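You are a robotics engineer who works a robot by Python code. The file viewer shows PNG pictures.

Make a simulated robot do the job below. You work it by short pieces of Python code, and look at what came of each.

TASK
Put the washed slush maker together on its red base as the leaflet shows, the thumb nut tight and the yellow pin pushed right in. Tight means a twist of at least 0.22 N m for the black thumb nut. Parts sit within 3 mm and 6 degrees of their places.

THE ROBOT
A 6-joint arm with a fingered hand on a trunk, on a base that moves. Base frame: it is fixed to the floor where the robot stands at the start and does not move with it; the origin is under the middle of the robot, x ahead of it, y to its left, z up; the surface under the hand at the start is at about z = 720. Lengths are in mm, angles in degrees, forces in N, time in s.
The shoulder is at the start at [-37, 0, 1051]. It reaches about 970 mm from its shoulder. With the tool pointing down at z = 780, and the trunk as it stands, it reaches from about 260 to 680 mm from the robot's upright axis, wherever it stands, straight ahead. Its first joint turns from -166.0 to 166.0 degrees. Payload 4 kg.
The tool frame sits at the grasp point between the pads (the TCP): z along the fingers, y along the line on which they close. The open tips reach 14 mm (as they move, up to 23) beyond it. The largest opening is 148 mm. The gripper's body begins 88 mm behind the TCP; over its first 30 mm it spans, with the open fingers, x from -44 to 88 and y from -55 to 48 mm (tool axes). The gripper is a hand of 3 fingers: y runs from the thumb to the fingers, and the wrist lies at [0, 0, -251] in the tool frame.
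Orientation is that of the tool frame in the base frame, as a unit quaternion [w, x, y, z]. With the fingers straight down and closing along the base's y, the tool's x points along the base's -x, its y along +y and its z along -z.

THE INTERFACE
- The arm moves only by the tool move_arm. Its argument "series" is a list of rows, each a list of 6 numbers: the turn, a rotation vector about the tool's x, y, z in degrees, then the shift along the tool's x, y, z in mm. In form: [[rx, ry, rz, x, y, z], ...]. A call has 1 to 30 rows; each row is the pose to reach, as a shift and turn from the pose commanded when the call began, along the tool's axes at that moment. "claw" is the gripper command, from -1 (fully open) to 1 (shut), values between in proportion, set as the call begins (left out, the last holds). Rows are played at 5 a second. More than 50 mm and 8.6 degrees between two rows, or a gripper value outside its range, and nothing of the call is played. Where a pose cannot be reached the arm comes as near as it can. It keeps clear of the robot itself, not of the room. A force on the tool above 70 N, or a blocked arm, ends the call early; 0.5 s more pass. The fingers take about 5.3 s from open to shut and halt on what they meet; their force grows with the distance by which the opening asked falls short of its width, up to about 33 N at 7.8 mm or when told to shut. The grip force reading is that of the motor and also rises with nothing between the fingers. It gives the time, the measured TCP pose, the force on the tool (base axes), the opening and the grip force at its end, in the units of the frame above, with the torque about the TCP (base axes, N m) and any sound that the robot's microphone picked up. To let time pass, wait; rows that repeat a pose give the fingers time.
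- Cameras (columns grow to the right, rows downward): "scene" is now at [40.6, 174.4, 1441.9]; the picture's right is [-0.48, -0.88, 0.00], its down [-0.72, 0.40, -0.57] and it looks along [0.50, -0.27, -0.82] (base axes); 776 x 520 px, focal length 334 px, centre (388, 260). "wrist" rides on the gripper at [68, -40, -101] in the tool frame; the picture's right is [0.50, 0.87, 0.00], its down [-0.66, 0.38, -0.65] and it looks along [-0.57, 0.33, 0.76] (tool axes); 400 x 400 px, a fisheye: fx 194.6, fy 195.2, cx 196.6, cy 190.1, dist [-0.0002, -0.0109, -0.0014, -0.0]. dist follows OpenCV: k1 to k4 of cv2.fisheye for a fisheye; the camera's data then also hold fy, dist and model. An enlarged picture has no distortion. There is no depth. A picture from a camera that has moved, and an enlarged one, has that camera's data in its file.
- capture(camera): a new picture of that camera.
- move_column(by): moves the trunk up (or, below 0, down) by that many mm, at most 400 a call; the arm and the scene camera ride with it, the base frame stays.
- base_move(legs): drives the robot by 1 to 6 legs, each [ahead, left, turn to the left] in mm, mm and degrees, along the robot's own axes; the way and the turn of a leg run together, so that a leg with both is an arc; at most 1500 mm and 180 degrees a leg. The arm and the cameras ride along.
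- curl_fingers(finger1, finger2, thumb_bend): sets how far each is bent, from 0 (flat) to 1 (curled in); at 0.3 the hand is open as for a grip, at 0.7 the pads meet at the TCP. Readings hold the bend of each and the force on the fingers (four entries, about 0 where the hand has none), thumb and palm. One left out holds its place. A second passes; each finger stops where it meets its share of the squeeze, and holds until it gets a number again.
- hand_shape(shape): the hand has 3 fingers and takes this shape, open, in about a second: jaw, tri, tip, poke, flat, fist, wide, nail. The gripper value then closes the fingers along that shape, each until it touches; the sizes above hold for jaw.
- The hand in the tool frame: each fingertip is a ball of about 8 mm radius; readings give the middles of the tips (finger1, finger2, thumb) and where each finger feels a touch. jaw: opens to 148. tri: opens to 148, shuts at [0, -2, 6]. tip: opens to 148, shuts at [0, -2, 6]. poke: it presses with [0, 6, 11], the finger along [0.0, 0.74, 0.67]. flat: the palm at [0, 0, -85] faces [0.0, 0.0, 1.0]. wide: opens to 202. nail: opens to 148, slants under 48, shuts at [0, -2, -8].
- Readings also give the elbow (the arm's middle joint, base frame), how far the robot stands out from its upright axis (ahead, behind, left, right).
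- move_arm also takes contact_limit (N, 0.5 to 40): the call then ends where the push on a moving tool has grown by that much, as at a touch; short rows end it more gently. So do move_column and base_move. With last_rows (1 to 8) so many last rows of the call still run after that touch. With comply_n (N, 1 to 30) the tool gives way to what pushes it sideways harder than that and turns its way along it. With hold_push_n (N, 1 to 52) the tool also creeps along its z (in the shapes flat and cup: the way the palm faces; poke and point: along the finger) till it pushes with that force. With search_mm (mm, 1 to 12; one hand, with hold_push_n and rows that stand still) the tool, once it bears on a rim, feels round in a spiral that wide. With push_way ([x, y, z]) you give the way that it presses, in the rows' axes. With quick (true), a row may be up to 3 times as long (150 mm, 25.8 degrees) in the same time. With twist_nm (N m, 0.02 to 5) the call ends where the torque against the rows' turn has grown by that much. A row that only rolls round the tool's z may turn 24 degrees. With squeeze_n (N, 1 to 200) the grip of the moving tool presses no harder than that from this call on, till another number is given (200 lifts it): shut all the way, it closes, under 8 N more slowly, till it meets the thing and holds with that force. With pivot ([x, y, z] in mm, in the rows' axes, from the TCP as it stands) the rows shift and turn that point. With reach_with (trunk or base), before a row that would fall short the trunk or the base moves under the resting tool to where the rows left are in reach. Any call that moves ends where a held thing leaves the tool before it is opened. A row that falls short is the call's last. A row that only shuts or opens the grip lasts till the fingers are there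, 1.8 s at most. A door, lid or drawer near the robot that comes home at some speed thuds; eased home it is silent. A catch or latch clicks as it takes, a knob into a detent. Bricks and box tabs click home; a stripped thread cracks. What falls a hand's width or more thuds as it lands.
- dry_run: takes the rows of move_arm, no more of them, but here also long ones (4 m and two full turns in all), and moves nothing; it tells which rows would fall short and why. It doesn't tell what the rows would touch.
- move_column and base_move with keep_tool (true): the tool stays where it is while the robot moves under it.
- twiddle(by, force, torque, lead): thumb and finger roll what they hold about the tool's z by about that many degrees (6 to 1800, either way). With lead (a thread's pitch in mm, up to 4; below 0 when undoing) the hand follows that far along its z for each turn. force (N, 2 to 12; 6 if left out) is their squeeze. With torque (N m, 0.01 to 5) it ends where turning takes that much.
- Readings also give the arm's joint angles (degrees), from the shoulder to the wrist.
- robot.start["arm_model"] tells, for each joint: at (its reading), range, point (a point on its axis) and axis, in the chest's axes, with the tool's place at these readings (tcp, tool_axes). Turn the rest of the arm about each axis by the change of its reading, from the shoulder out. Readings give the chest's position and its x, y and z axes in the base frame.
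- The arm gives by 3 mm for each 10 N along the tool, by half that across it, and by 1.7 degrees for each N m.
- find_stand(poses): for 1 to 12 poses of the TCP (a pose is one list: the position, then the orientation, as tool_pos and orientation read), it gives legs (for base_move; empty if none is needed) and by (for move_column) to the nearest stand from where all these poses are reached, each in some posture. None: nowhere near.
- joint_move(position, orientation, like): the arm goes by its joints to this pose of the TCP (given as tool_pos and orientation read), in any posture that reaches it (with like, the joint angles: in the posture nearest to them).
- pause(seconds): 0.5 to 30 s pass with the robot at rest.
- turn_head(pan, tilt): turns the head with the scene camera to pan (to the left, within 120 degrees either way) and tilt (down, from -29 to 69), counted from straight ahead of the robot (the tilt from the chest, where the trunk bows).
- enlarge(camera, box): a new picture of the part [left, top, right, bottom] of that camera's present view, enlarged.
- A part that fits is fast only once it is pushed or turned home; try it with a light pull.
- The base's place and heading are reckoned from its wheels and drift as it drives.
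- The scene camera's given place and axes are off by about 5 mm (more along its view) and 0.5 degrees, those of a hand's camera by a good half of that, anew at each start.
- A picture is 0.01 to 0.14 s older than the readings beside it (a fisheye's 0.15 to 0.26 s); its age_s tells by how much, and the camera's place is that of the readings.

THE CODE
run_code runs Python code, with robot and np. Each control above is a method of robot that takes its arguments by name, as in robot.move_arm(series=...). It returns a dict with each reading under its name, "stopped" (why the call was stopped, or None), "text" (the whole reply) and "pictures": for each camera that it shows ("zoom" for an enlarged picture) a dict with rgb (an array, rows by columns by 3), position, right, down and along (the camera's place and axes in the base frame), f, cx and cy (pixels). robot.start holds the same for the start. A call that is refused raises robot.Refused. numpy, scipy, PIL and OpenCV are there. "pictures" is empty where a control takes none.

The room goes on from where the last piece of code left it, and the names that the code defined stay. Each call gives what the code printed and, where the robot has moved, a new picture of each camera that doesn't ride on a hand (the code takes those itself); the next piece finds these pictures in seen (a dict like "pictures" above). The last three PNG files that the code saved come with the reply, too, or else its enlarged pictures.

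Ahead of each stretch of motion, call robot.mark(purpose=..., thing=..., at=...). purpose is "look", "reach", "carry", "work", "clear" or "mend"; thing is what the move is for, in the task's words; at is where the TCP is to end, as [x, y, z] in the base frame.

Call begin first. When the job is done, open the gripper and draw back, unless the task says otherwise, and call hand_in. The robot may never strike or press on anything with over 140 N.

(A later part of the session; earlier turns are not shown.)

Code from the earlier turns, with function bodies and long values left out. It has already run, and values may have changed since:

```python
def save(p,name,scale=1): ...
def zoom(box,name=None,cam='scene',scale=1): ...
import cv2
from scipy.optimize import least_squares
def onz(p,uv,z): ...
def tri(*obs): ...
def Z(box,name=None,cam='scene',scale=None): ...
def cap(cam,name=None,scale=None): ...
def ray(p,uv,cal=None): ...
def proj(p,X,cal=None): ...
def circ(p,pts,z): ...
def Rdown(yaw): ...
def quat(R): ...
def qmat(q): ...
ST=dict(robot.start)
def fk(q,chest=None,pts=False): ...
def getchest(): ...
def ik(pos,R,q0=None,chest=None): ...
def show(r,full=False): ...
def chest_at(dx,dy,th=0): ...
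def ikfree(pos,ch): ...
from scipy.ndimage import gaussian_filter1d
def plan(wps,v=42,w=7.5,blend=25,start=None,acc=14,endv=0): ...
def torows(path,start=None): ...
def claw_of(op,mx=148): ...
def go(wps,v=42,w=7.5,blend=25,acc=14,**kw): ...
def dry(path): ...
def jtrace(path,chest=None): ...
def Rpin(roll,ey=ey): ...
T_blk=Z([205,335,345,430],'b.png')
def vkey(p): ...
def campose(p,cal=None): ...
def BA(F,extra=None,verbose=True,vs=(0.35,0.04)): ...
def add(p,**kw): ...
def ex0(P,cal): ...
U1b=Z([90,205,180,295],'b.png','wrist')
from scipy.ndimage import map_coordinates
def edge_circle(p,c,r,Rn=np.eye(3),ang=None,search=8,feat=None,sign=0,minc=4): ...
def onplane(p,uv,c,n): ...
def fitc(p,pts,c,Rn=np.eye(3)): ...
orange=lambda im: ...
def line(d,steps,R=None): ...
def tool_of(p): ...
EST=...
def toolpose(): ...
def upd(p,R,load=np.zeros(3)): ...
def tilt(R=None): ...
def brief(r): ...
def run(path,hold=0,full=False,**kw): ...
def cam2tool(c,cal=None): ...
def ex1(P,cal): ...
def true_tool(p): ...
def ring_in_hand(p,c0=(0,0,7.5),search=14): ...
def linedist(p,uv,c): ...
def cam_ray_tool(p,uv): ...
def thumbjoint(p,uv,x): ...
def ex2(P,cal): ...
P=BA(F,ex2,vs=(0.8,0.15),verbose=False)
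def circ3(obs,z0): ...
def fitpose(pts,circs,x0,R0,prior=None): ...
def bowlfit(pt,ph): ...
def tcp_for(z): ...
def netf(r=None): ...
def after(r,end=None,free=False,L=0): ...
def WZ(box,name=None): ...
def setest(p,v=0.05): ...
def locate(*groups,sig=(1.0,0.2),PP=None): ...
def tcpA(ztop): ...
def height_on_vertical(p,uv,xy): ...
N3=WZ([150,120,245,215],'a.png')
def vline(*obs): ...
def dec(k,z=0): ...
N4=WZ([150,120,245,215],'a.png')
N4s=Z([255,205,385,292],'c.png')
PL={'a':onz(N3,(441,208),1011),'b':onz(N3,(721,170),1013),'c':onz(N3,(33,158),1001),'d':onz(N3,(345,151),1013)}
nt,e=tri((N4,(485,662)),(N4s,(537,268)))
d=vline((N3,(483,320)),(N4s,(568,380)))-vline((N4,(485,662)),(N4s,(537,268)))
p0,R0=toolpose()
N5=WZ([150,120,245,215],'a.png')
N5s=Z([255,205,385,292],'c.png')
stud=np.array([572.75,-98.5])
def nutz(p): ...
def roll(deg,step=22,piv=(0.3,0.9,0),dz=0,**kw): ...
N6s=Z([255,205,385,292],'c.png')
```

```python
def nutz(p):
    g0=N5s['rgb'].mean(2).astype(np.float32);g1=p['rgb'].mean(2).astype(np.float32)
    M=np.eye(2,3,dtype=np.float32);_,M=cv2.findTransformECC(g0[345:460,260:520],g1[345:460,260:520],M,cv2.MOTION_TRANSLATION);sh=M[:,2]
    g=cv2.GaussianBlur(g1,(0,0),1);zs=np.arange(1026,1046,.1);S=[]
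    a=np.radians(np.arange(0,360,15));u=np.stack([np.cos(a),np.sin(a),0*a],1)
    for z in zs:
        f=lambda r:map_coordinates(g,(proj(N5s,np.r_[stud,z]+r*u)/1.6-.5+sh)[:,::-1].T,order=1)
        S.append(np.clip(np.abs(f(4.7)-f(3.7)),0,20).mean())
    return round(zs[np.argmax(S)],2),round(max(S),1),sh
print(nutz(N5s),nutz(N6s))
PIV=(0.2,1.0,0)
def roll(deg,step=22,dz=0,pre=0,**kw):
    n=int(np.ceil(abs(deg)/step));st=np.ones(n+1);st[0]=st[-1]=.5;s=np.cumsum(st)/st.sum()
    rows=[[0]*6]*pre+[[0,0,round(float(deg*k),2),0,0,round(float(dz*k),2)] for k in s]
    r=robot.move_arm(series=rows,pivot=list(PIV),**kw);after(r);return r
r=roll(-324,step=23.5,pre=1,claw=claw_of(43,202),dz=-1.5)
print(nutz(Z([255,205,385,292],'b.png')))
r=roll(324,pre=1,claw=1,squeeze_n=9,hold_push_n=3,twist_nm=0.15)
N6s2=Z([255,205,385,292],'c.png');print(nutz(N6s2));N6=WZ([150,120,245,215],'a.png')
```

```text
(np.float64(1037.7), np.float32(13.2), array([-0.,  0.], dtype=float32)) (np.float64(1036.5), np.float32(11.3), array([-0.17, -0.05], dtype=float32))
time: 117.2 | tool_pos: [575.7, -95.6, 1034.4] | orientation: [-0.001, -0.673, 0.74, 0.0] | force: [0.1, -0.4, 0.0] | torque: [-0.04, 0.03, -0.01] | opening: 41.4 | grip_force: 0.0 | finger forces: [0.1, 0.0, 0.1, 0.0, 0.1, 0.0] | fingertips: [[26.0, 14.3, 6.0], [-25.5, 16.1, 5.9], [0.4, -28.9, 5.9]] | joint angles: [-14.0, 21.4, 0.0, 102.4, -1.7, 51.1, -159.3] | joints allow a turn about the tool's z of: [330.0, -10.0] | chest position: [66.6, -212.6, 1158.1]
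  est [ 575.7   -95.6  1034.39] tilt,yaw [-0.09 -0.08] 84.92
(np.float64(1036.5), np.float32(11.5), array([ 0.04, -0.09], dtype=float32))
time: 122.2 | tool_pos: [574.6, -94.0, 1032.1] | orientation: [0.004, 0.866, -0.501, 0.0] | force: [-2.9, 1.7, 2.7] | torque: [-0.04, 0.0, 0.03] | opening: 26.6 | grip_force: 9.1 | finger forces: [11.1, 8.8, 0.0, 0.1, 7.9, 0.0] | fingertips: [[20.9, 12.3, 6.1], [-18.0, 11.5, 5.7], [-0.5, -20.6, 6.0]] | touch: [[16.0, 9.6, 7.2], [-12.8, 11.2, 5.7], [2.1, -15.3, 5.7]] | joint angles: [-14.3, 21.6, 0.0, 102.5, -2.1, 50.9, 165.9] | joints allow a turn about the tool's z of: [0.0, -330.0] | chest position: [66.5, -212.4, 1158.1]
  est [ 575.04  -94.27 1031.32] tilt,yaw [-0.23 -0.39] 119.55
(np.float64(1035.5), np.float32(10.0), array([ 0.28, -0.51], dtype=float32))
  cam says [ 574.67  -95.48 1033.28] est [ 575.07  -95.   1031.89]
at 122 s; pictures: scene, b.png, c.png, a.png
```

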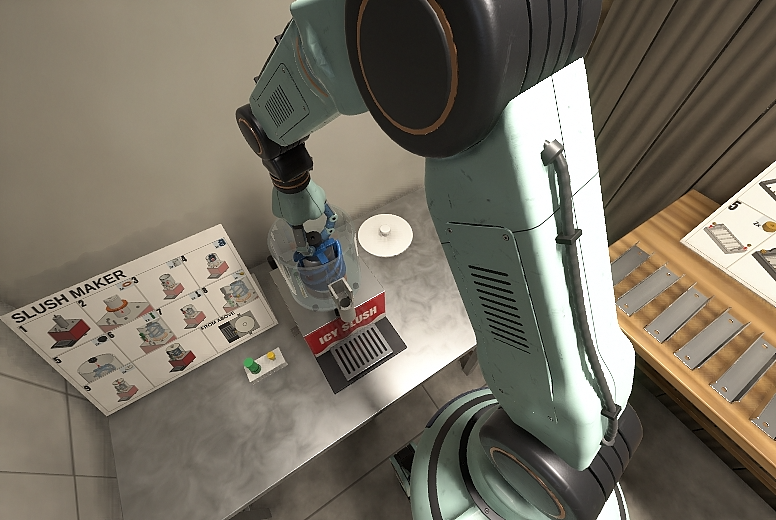

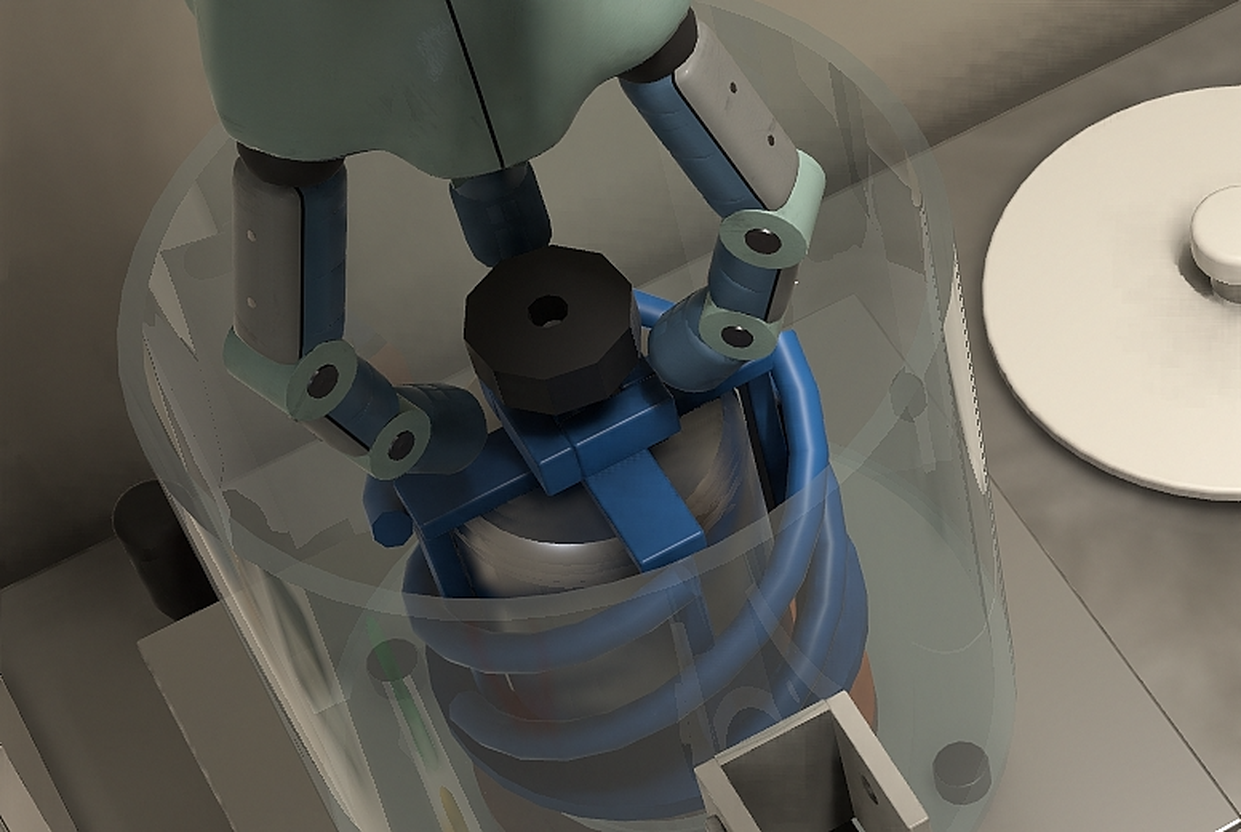

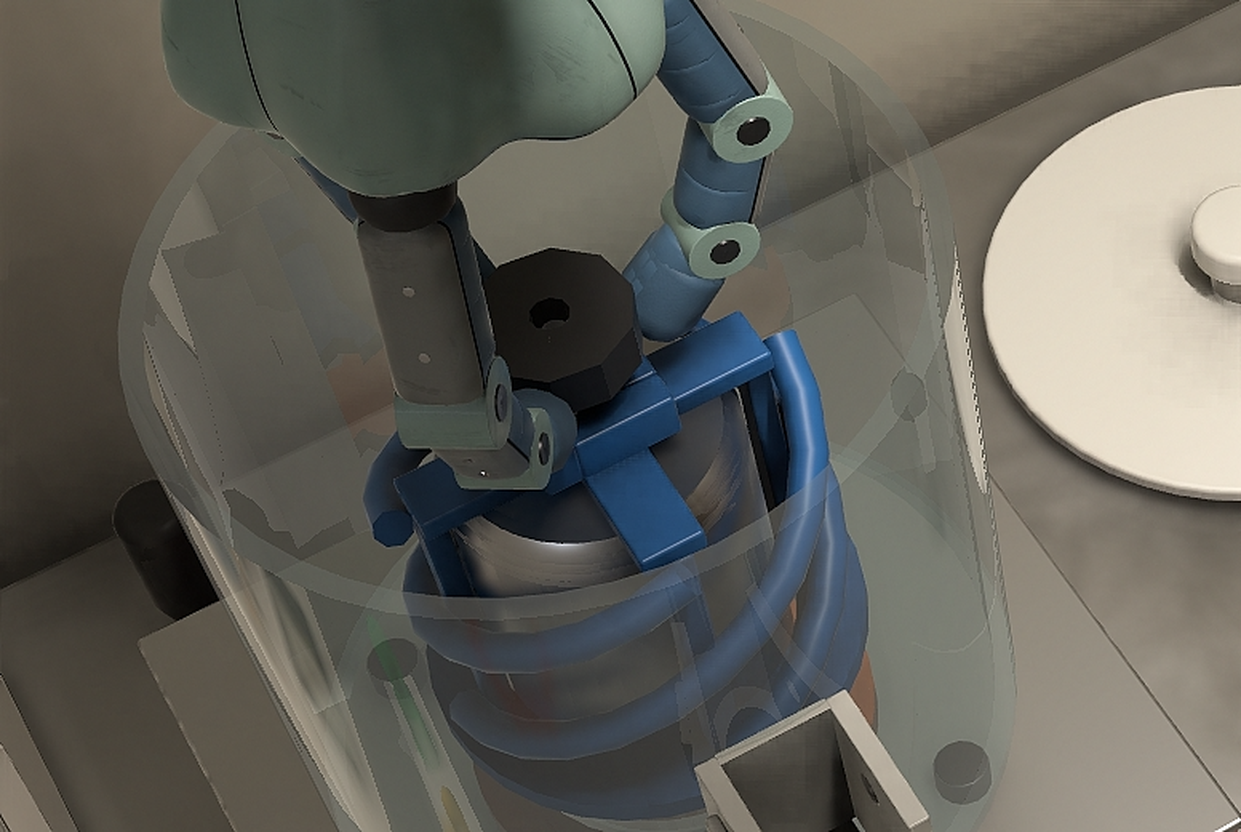

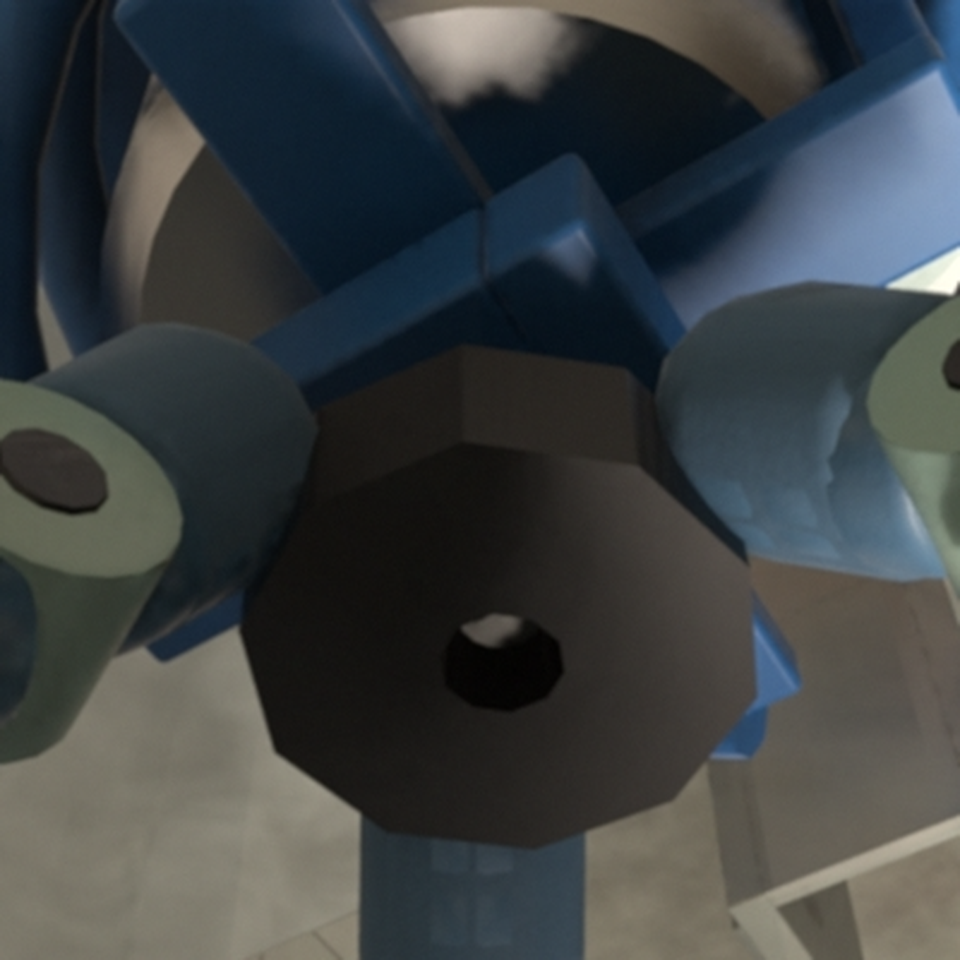

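```python
def edge_line(p,A,B,n=5,search=6,minc=1.2):
    g=cv2.GaussianBlur(p['rgb'].astype(float),(0,0),1.0);out=[]
    a,b=proj(p,A)/p['s'],proj(p,B)/p['s'];t=(b-a)/np.linalg.norm(b-a);nn=np.array([t[1],-t[0]]);s=np.arange(-search,search+.01,.25)
    for k in np.linspace(.2,.8,n):
        pts=a+(b-a)*k+s[:,None]*nn
        if pts.min()<1 or pts[:,0].max()>g.shape[1]-1 or pts[:,1].max()>g.shape[0]-1: continue
        d=np.linalg.norm([np.gradient(map_coordinates(g[...,c],[pts[:,1]-.5,pts[:,0]-.5],order=1)) for c in range(3)],axis=0)*4
        d=gaussian_filter1d(d,2);i=np.argmax(d)
        if d[i]>minc and 0<i<len(s)-1: out.append(pts[i]*p['s'])
    return out
def nut_in_tool(p,v0):
    tp,tR=true_tool(p)
    def V(v,k,z=0): a=np.radians(v[3]+36*k);return tp+tR@(v[:3]+[18*np.cos(a),18*np.sin(a),z])
    v=np.array(v0,float)
    for search in (12,5,3):
        obs=[(k,uv) for k in range(10) for uv in edge_line(p,V(v,k),V(v,k+1),search=search)]
        def f(v):
            r=[]
            for k,uv in obs:
                a,b=proj(p,V(v,k)),proj(p,V(v,k+1));t=(b-a)/np.linalg.norm(b-a);r.append(t[0]*(uv-a)[1]-t[1]*(uv-a)[0])
            return r
        s=least_squares(f,v,loss='cauchy',f_scale=2);v=s.x
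    print('nut in tool',v,len(obs),np.median(abs(s.fun)).round(2));return v
vn=nut_in_tool(N3,[0,1,-1.5,0]);nut_in_tool(N5,vn);vn=nut_in_tool(N6,[1,1.5,-3,0])
def back(vn,deg=324):
    ft=EST['R'].T@np.array(ST['force']);d=vn[:3]-[0,0.3,-1.5]+ft*[.15,.15,.3];d=np.clip(d,-3.5,3.5);print('shift',d)
    n=int(np.ceil(deg/23.5));st=np.ones(n+1);st[0]=st[-1]=.5;s=np.cumsum(st)/st.sum()
    rows=[[0]*6,[0,0,0,*map(float,d)]]+[[0,0,round(float(-deg*k),2),*map(float,d)] for k in s]
    r=robot.move_arm(series=rows,claw=claw_of(43,202));after(r)
back(vn)
N7=WZ([150,120,245,215],'b.png');vn=nut_in_tool(N7,[0,.3,-1.5,vn[3]])
```

```text
nut in tool [-0.2   1.05 -1.65  0.43] 44 0.37
nut in tool [ 0.18  1.16 -1.61  0.1 ] 45 0.19
nut in tool [ 1.16  1.62 -3.02 -2.66] 46 0.52
shift [ 0.72  1.57 -2.33]
time: 126.7 | tool_pos: [574.4, -94.7, 1033.9] | orientation: [-0.003, -0.671, 0.742, 0.001] | force: [0.4, -0.4, -0.3] | torque: [0.02, 0.0, -0.01] | opening: 43.4 | grip_force: 0.0 | finger forces: [0.0, 0.0, 0.0, 0.0, 0.0, 0.0] | fingertips: [[25.9, 15.2, 6.3], [-26.2, 15.3, 5.7], [-0.3, -29.3, 6.1]] | joint angles: [-14.1, 21.5, 0.0, 102.5, -1.9, 51.1, -158.8] | joints allow a turn about the tool's z of: [330.0, -10.0] | chest position: [66.7, -212.5, 1158.1]
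  est [ 574.41  -94.7  1033.88] tilt,yaw [-0.33 -0.15] 84.6
  cam says [ 573.79  -96.72 1033.87] est [ 574.1   -95.71 1033.87]
nut in tool [ 1.09  0.06 -1.5  -5.27] 49 0.48
at 127 s; pictures: scene, b.png
```

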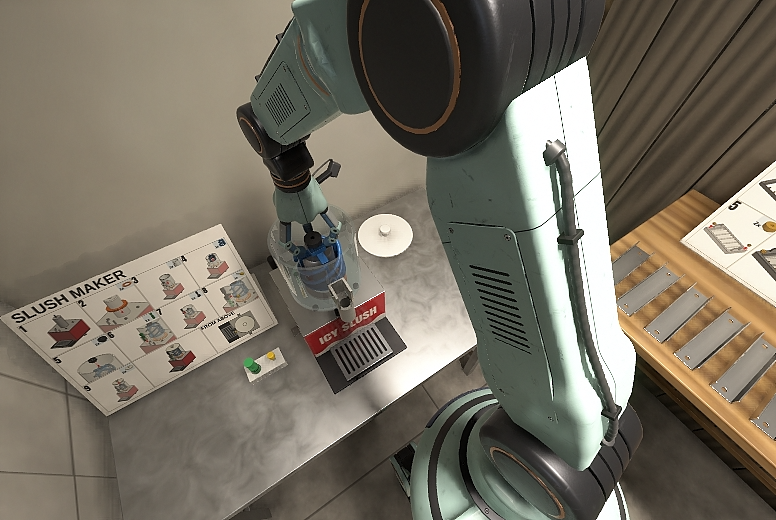

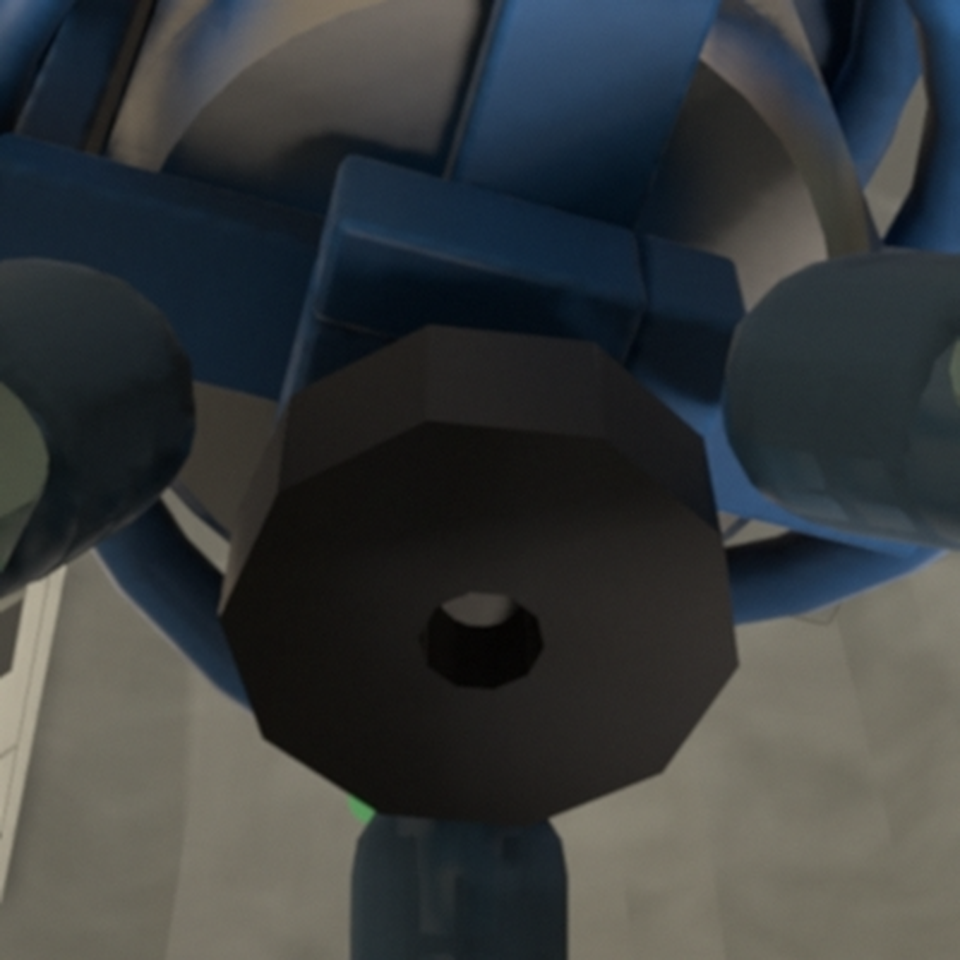

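```python
for i in range(5):
    PIV=(float(np.clip(vn[0],-2,2)),float(np.clip(vn[1],-2,2)),0)
    r=roll(322,step=22 if i<3 else 16,pre=1,claw=1,squeeze_n=10,hold_push_n=3,twist_nm=0.13)
    nz=nutz(Z([255,205,385,292],'c.png'));print('NUT Z',nz)
    N6=WZ([150,120,245,215],'a.png');vn=nut_in_tool(N6,vn)
    if r['stopped'] or np.abs(vn[:2]).max()>4: break
    back(vn,322)
    N7=WZ([150,120,245,215]);vn=nut_in_tool(N7,[0,.3,-1.5,vn[3]-4])
    if np.abs(vn[:2]).max()>3: break
```

```text
time: 131.9 | tool_pos: [573.5, -94.6, 1031.2] | orientation: [0.001, 0.876, -0.483, -0.003] | force: [-1.3, 1.4, 1.7] | torque: [0.02, 0.05, 0.01] | opening: 28.7 | grip_force: 10.3 | finger forces: [10.7, 10.8, 0.0, 0.1, 8.1, 0.1] | fingertips: [[19.8, 11.6, 6.2], [-18.3, 10.7, 6.4], [-0.4, -20.7, 4.3]] | touch: [[15.9, 8.7, 5.9], [-13.8, 10.6, 5.6], [2.0, -16.2, 5.0]] | joint angles: [-14.0, 21.5, 0.0, 102.8, -1.5, 50.7, 162.8] | joints allow a turn about the tool's z of: [10.0, -330.0] | chest position: [66.4, -212.4, 1158.1]
  est [ 573.7   -94.82 1030.72] tilt,yaw [-0.36  0.06] 121.88
NUT Z (np.float64(1034.3), np.float32(8.2), array([ 0.34, -0.63], dtype=float32))
  cam says [ 573.15  -96.05 1031.76] est [ 573.52  -95.54 1030.98]
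nut in tool [ 0.74  0.26 -2.52 -3.6 ] 43 0.59
shift [ 0.45  0.01 -1.53]
time: 136.3 | tool_pos: [574.0, -96.9, 1033.1] | orientation: [-0.001, -0.672, 0.741, -0.001] | force: [0.0, -0.8, -1.1] | torque: [0.0, 0.03, 0.02] | opening: 42.6 | grip_force: 0.1 | finger forces: [0.1, 0.0, 0.1, 0.0, 0.1, 0.0] | fingertips: [[25.2, 15.3, 6.0], [-25.7, 15.0, 5.8], [-0.3, -28.7, 5.9]] | joint angles: [-14.1, 21.3, 0.0, 103.0, -1.9, 50.6, -159.1] | joints allow a turn about the tool's z of: [330.0, -10.0] | chest position: [66.5, -212.5, 1158.1]
  est [ 574.    -96.89 1033.08] tilt,yaw [-0.01 -0.16] 84.78
  cam says [ 572.72  -96.06 1031.29] est [ 573.36  -96.48 1032.19]
nut in tool [ 0.18 -0.64 -1.88 -8.43] 47 0.02
time: 141.3 | tool_pos: [572.3, -96.4, 1031.1] | orientation: [-0.001, 0.874, -0.486, -0.001] | force: [-1.6, 0.6, 3.1] | torque: [0.03, 0.05, 0.04] | opening: 30.3 | grip_force: 9.8 | finger forces: [9.2, 9.9, 0.0, 0.0, 8.9, 0.1] | fingertips: [[17.9, 12.2, 5.4], [-19.9, 10.8, 6.6], [0.0, -22.1, 5.8]] | touch: [[14.7, 8.3, 5.6], [-16.3, 7.8, 6.7], [-0.6, -16.6, 5.9]] | joint angles: [-13.8, 21.4, 0.0, 103.2, -1.4, 50.2, 162.9] | joints allow a turn about the tool's z of: [10.0, -330.0] | chest position: [66.4, -212.4, 1158.1]
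  est [ 572.55  -96.49 1030.19] tilt,yaw [-0.04  0.15] 121.48
NUT Z (np.float64(1033.1), np.float32(10.1), array([ 0.12, -0.54], dtype=float32))
  cam says [ 572.18  -97.07 1031.04] est [ 572.49  -96.82 1030.15]
nut in tool [-0.52 -1.16 -2.56 -5.35] 46 0.56
shift [-0.72 -1.3  -1.98]
time: 145.8 | tool_pos: [574.9, -94.2, 1030.2] | orientation: [-0.003, -0.673, 0.74, 0.001] | force: [0.0, 0.1, -0.5] | torque: [0.01, -0.02, 0.01] | opening: 43.7 | grip_force: 0.0 | finger forces: [0.1, 0.0, 0.1, 0.0, 0.1, 0.0] | fingertips: [[25.3, 15.2, 6.6], [-26.0, 15.2, 5.7], [0.2, -28.4, 5.9]] | joint angles: [-14.2, 21.7, 0.0, 102.6, -1.9, 50.9, -159.0] | joints allow a turn about the tool's z of: [330.0, -10.0] | chest position: [66.7, -212.5, 1158.1]
  est [ 574.88  -94.23 1030.2 ] tilt,yaw [-0.33 -0.14] 84.94
  cam says [ 574.11  -94.97 1032.42] est [ 574.5   -94.6  1031.31]
nut in tool [  0.92  -0.57  -1.48 -10.53] 48 0.59
time: 150.1 | tool_pos: [573.0, -97.7, 1029.8] | orientation: [0.001, 0.906, 0.423, -0.004] | force: [1.2, -0.5, 0.1] | torque: [-0.01, 0.02, 0.14] | opening: 31.8 | grip_force: 10.5 | finger forces: [5.3, 11.5, 0.0, 0.1, 10.2, 0.0] | fingertips: [[19.5, 10.6, 5.5], [-19.2, 10.9, 6.0], [0.8, -22.6, 6.0]] | touch: [[15.6, 6.2, 4.4], [-15.5, 7.1, 4.6], [0.1, -17.2, 5.8]] | joint angles: [-13.8, 21.6, 0.0, 102.9, -1.8, 50.7, 55.0] | joints allow a turn about the tool's z of: [110.0, -220.0] | chest position: [66.9, -212.5, 1158.2] | stopped in row 13: the torque grew by the amount asked; the commanded pose is now the measured one
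  est [ 573.01  -97.67 1029.81] tilt,yaw [-0.37 -0.3 ] -131.39
NUT Z (np.float64(1032.5), np.float32(13.0), array([0.77, 0.28], dtype=float32))
  cam says [ 573.71  -98.06 1030.12] est [ 573.36  -97.86 1029.97]
nut in tool [  0.24  -1.54  -2.46 -18.52] 45 0.48
at 150 s; pictures: scene, c.png, a.png
```

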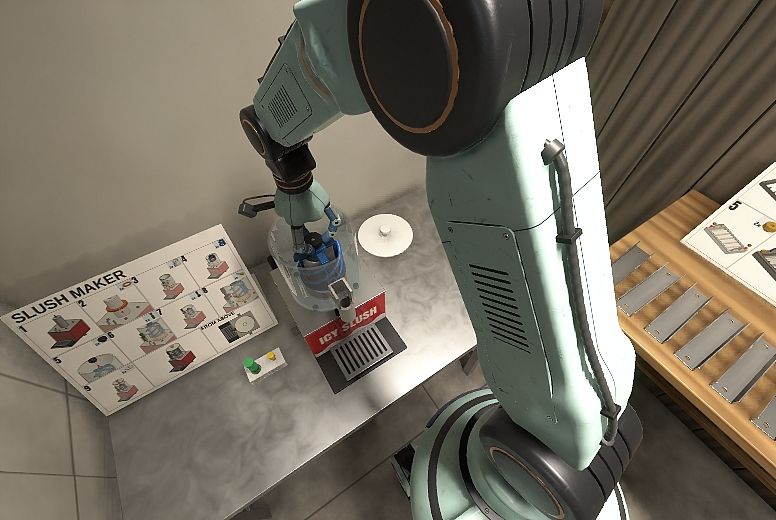

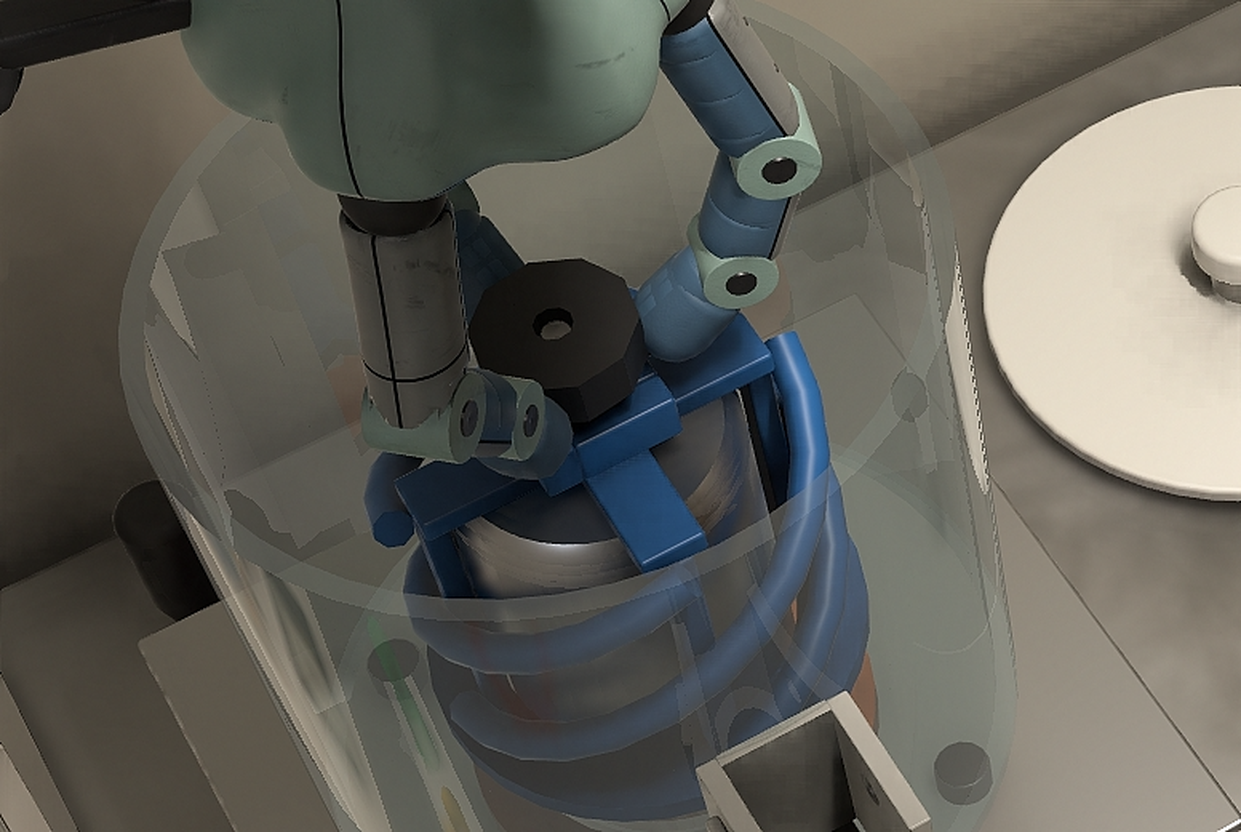

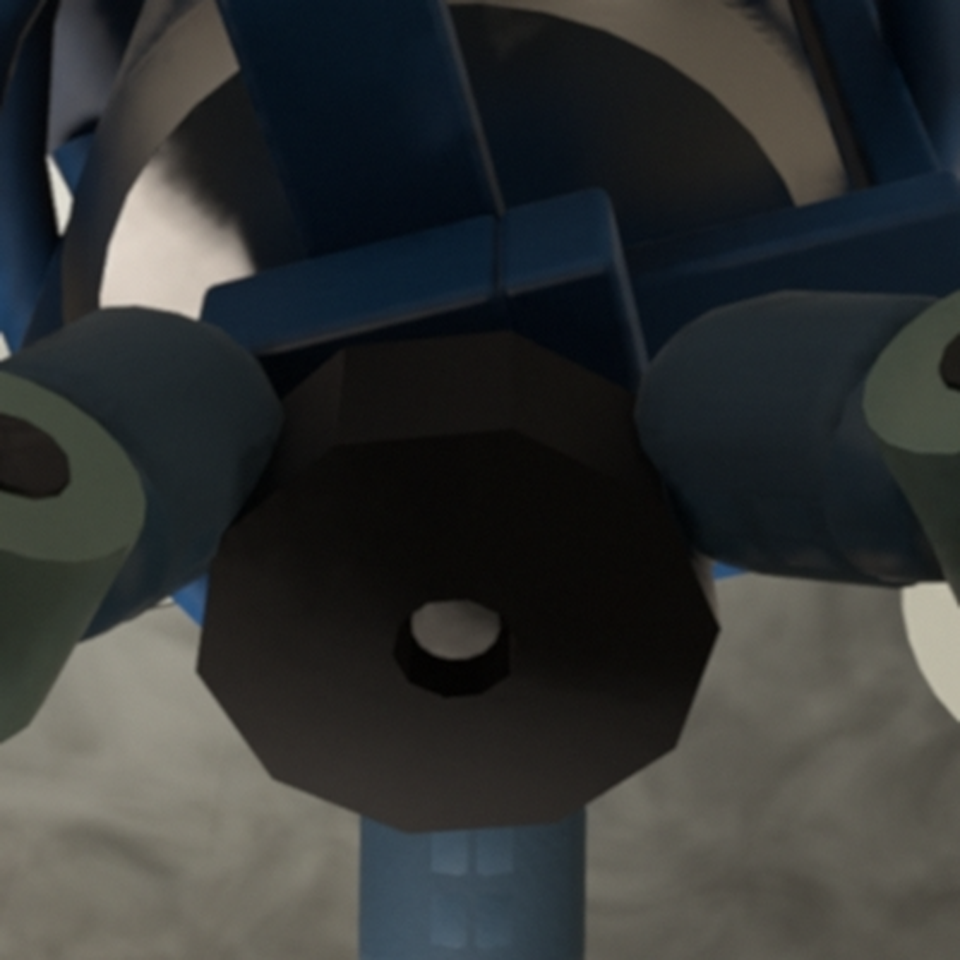

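```python
PIV=(0.2,-1.2,0)
Nb=Z([255,205,385,292])
rows=[[0]*6]*2+[[0,0,2.0*k,0,0,0] for k in range(1,26)]
r=robot.move_arm(series=rows,pivot=list(PIV),claw=1,squeeze_n=22,twist_nm=0.2);after(r)
r=robot.pause(seconds=0.5);brief(r)
N8s=Z([255,205,385,292],'c.png');print(nutz(N8s));N8=WZ([150,120,245,215],'a.png')
```

```text
time: 152.1 | tool_pos: [572.5, -98.1, 1028.8] | orientation: [-0.001, 0.922, 0.388, -0.006] | force: [0.3, -0.1, 0.9] | torque: [0.03, 0.03, 0.31] | opening: 30.9 | grip_force: 22.0 | finger forces: [14.9, 21.3, 0.1, 0.0, 23.2, 0.0] | fingertips: [[20.0, 9.8, 4.9], [-18.2, 11.0, 5.2], [0.7, -22.0, 5.8]] | touch: [[16.4, 6.8, 4.5], [-13.6, 7.9, 5.3], [0.8, -17.2, 6.0]] | joint angles: [-13.7, 21.7, 0.0, 102.9, -1.5, 50.9, 59.2] | joints allow a turn about the tool's z of: [110.0, -230.0] | chest position: [66.7, -212.6, 1158.1] | stopped in row 6: the torque grew by the amount asked; the commanded pose is now the measured one
  est [ 572.51  -98.1  1028.81] tilt,yaw [-0.67 -0.16] -134.32
time: 152.7 | tool_pos: [572.5, -98.1, 1028.8] | orientation: [-0.001, 0.922, 0.388, -0.006] | force: [0.7, -0.6, -0.1] | mean force: [-0.19, -0.78, 0.01] | torque: [-0.03, 0.0, 0.33] | opening: 30.9 | grip_force: 21.6 | finger forces: [14.2, 20.3, 0.0, 0.0, 23.3, 0.0] | fingertips: [[20.0, 9.8, 4.9], [-18.5, 11.1, 5.2], [0.7, -22.0, 5.8]] | touch: [[15.6, 7.7, 4.4], [-14.2, 7.8, 5.0], [0.9, -18.3, 5.6]] | joint angles: [-13.7, 21.7, 0.0, 102.9, -1.6, 50.8, 59.2] | chest position: [66.7, -212.6, 1158.1]
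(np.float64(1032.4), np.float32(13.0), array([-0.12,  0.04], dtype=float32))
  cam says [ 574.23  -98.98 1028.98] est [ 573.36  -98.54 1028.89]
at 153 s; pictures: scene, c.png, a.png
```

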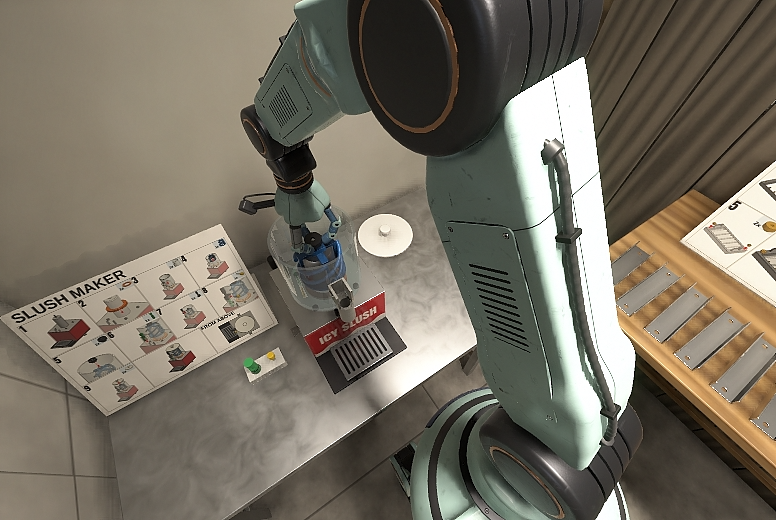

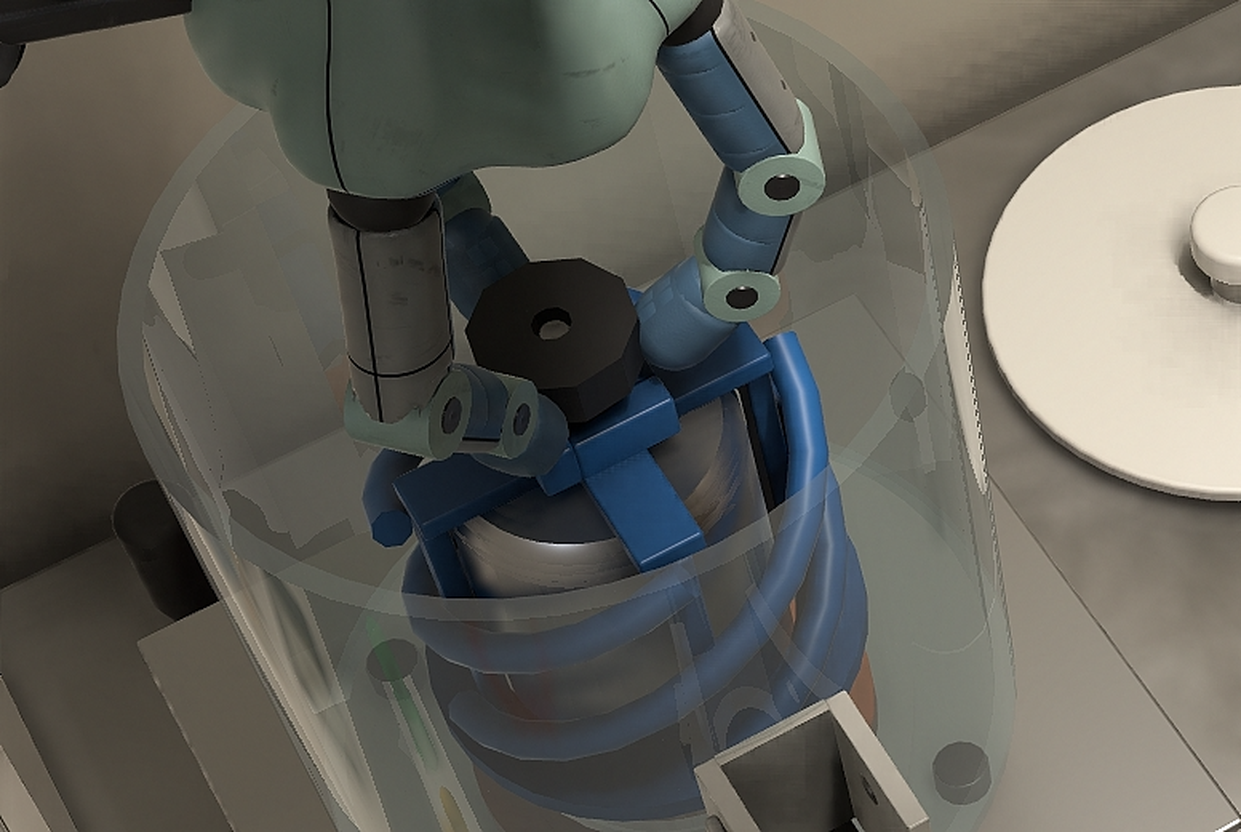

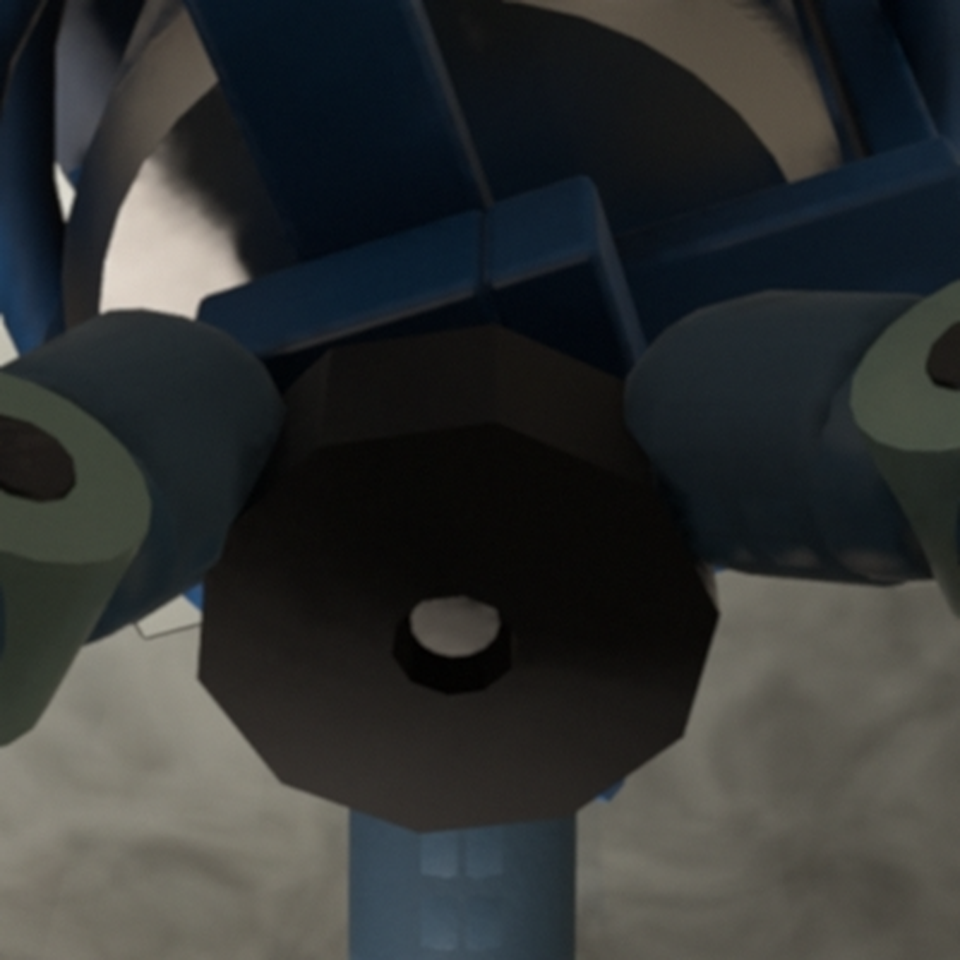

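```python
robot.mark(purpose='clear',thing='black thumb nut',at=[573,-98.4,1090])
r=run([toolpose()],claw=claw_of(42,202))
pc=P['plg'][:2];print(P['plg'],P['pin']);p0,R0=toolpose()
pa=plan([([*p0[:2],1095],Rdown(-122)),([525,55,1080],Rdown(-80)),([*pc,900],Rdown(-28)),([*pc,822],Rdown(-20))],v=44,w=8.3,blend=12)
dry(pa)
robot.mark(purpose='reach',thing='green plunger',at=[*pc,796])
r=run(pa,claw=claw_of(36,202))
G1=WZ([145,100,245,200],'a.png');G1f=cap('wrist','b.png');G1s=Z([270,230,400,330],'c.png')
```

```text
time: 153.9 | tool_pos: [572.6, -98.0, 1028.7] | orientation: [-0.001, 0.924, 0.383, -0.006] | force: [-0.7, -0.4, -0.3] | mean force: [-1.22, 0.54, 0.25] | torque: [0.02, -0.01, -0.01] | opening: 42.4 | grip_force: 0.0 | finger forces: [0.1, 0.0, 0.0, 0.0, 0.1, 0.1] | fingertips: [[25.2, 13.6, 5.4], [-24.6, 13.7, 4.8], [0.3, -29.0, 5.6]] | joint angles: [-13.7, 21.7, 0.0, 102.8, -1.6, 50.9, 59.7] | joints allow a turn about the tool's z of: [110.0, -230.0] | chest position: [66.7, -212.5, 1158.1]
  est [ 573.1   -98.35 1028.83] tilt,yaw [-0.61 -0.14] -134.57
[504.66 133.28 794.97] [508.45  87.38 773.1 ]
18 rows: every row is in reach
fingertips at the last pose, as now bent (base frame): [[488.0, 156.0, 818.0], [534.0, 139.0, 818.0], [496.0, 107.0, 817.0]]
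time: 158.0 | tool_pos: [507.5, 134.6, 823.2] | orientation: [-0.002, 0.179, 0.984, -0.001] | force: [0.6, 0.0, 1.1] | torque: [-0.03, 0.0, 0.03] | opening: 35.7 | grip_force: 0.1 | finger forces: [0.0, 0.1, 0.0, 0.1, 0.0, 0.0] | fingertips: [[23.9, 13.1, 5.9], [-21.8, 12.1, 5.9], [0.1, -26.4, 6.5]] | joint angles: [-39.6, 49.4, 0.0, 94.5, -6.1, 32.4, -24.5] | joints allow a turn about the tool's z of: [190.0, -140.0] | chest position: [66.8, -212.4, 1158.1]
  est [506.01 133.91 822.57] tilt,yaw [-0.09 -0.03] -20.22
  cam says [505.23 134.65 824.77] est [505.76 134.15 823.28]
at 158 s; pictures: scene, a.png, b.png, c.png
```

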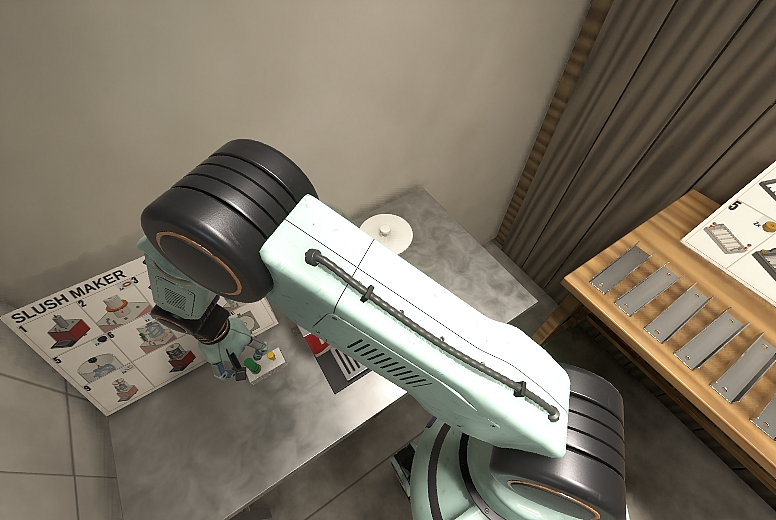

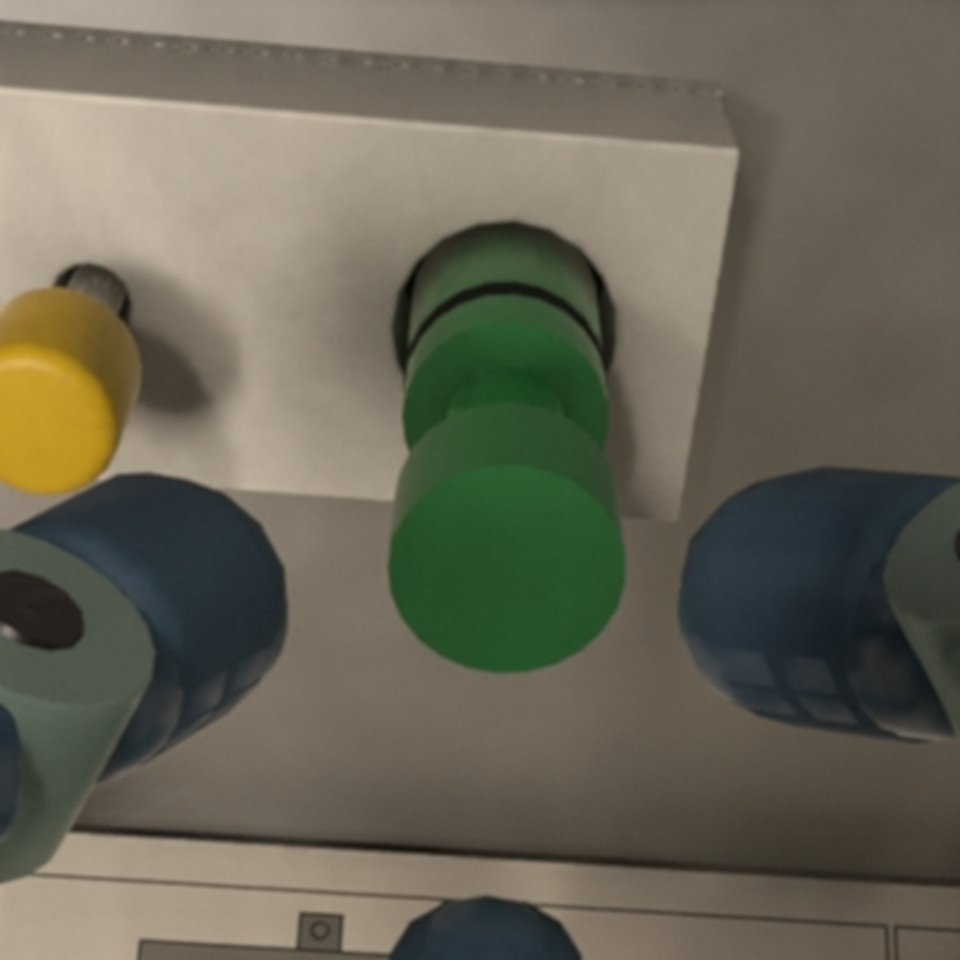

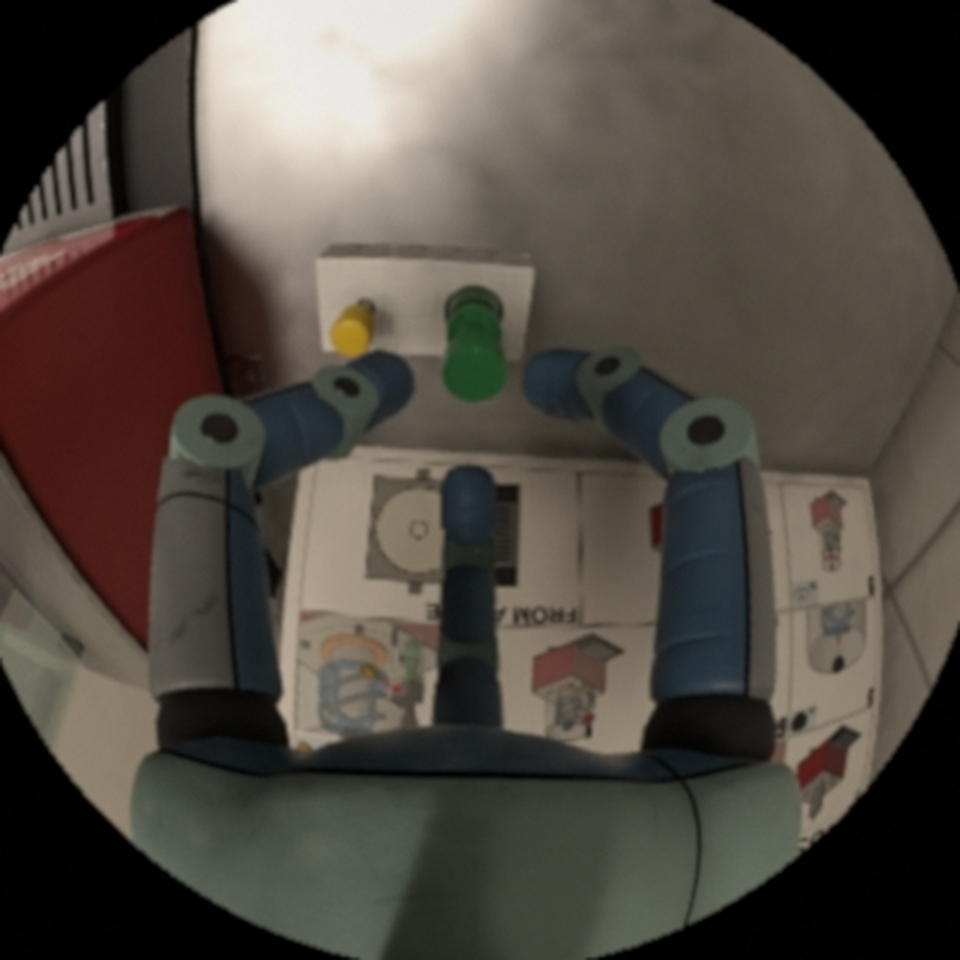

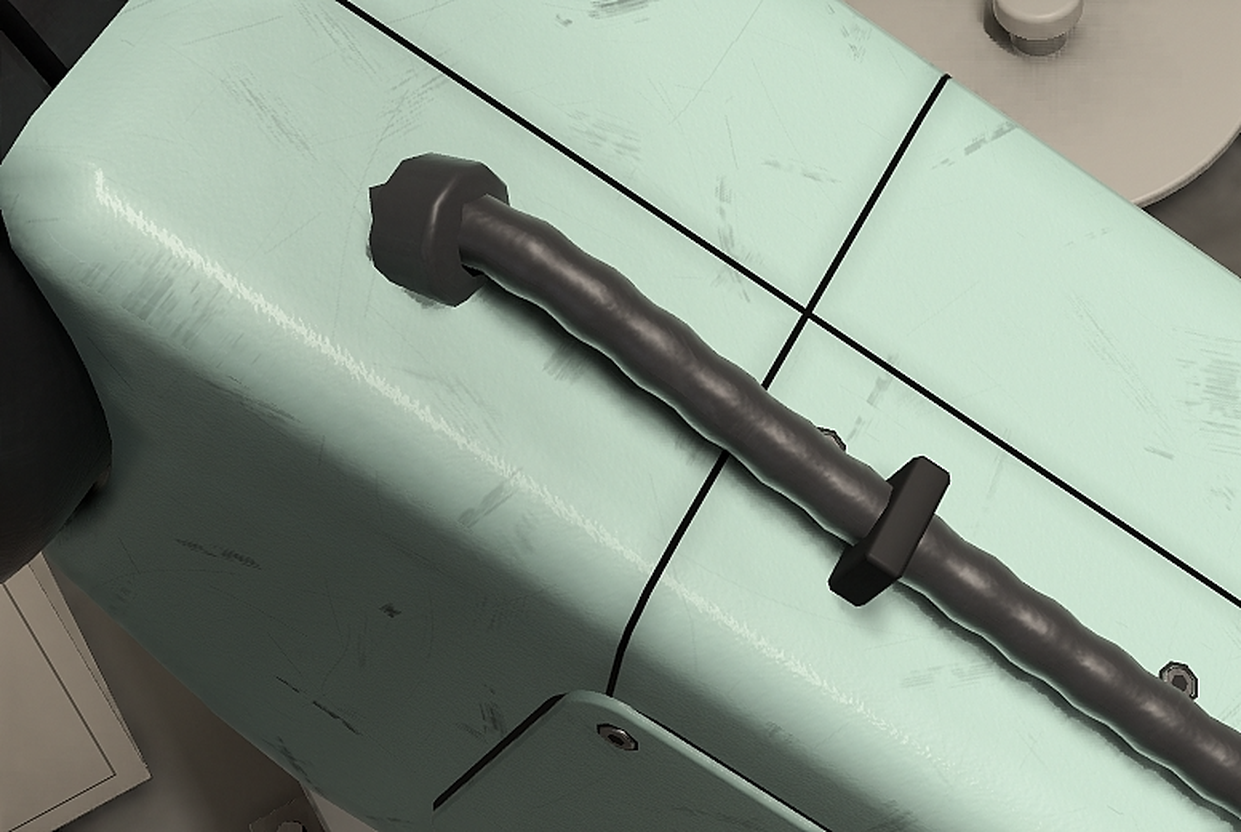

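```python
G1b=WZ([120,85,235,200],'a.png');G1l=WZ([120,245,190,315],'b.png');G1s=Z([195,320,325,407],'c.png')
locate((G1,dict(blk1=(739,149),blk4=(678,521))),(G1f,dict(blk3=(316,258),blk2=(322,349))))
tp,tR=true_tool(G1);print(tp,tilt(tR))
top=[(389,565),(625,570),(507,465),(507,673),(420,638),(595,638)]
for zz in (793,795,797): print(zz,circ(G1,top,zz),circ(T_blk,[(347,243),(433,232),(395,196),(385,278)],zz),circ(U1b,[(534,692),(687,707),(605,667),(620,731)],zz))
pc=circ(G1,top,795)[0][:2]
def frontz(p,uv,c,r):
    o,d=ray(p,uv);a=d[:2]@d[:2];b=2*d[:2]@(o[:2]-c);cc=(o[:2]-c)@(o[:2]-c)-r*r;t=(-b-np.sqrt(b*b-4*a*cc))/(2*a);return round((o+t*d)[2],1)
print('head bottom',frontz(G1,(507,404),pc,10.5),frontz(U1b,(628,581),P['plg'][:2],10.5),'body top',frontz(G1,(507,324),pc,10.5),frontz(U1b,(660,467),P['plg'][:2],10.5),'oring',frontz(G1,(505,288),pc,10.5))
pn=P['pin'][:2]
print('pin head r',linedist(U1b,(417,400),pn),linedist(U1b,(305,395),pn),'shank',linedist(U1b,(368,340),pn),linedist(U1b,(410,340),pn),'head bottom',frontz(U1b,(370,362),pn,7))
```

```text
view corr [-1.18  0.58  0.97 -0.07 -0.18 -0.04] sd [0.67 0.62 0.7  0.17 0.18 0.17] px [1.4 1.7 0.5 1.2]
[506.67 133.29 824.52] (array([-0.22, -0.14]), -20.78)
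793 (array([505.58, 133.77,  10.59]), np.float64(0.07540168667638447)) (array([505.58, 133.54,  10.94]), np.float64(0.09853150966105773)) (array([509.86, 134.57,  10.92]), np.float64(0.13568181008196945))
795 (array([504.42, 133.57,  10.43]), np.float64(0.07426218127444884)) (array([504.61, 133.09,  10.91]), np.float64(0.09827157988627633)) (array([504.78, 133.32,  10.69]), np.float64(0.1328130025921972))
797 (array([503.25, 133.37,  10.27]), np.float64(0.07312267587774812)) (array([503.64, 132.64,  10.88]), np.float64(0.09801165014705226)) (array([499.7 , 132.08,  10.45]), np.float64(0.12994419486743247))
head bottom 783.4 783.0 body top 765.7 765.6 oring 756.6
pin head r -7.599693854161555 7.481468436254884 shank 2.19438037047834 -3.55716400052934 head bottom 758.2
at 158 s; pictures: a.png, b.png, c.png
```

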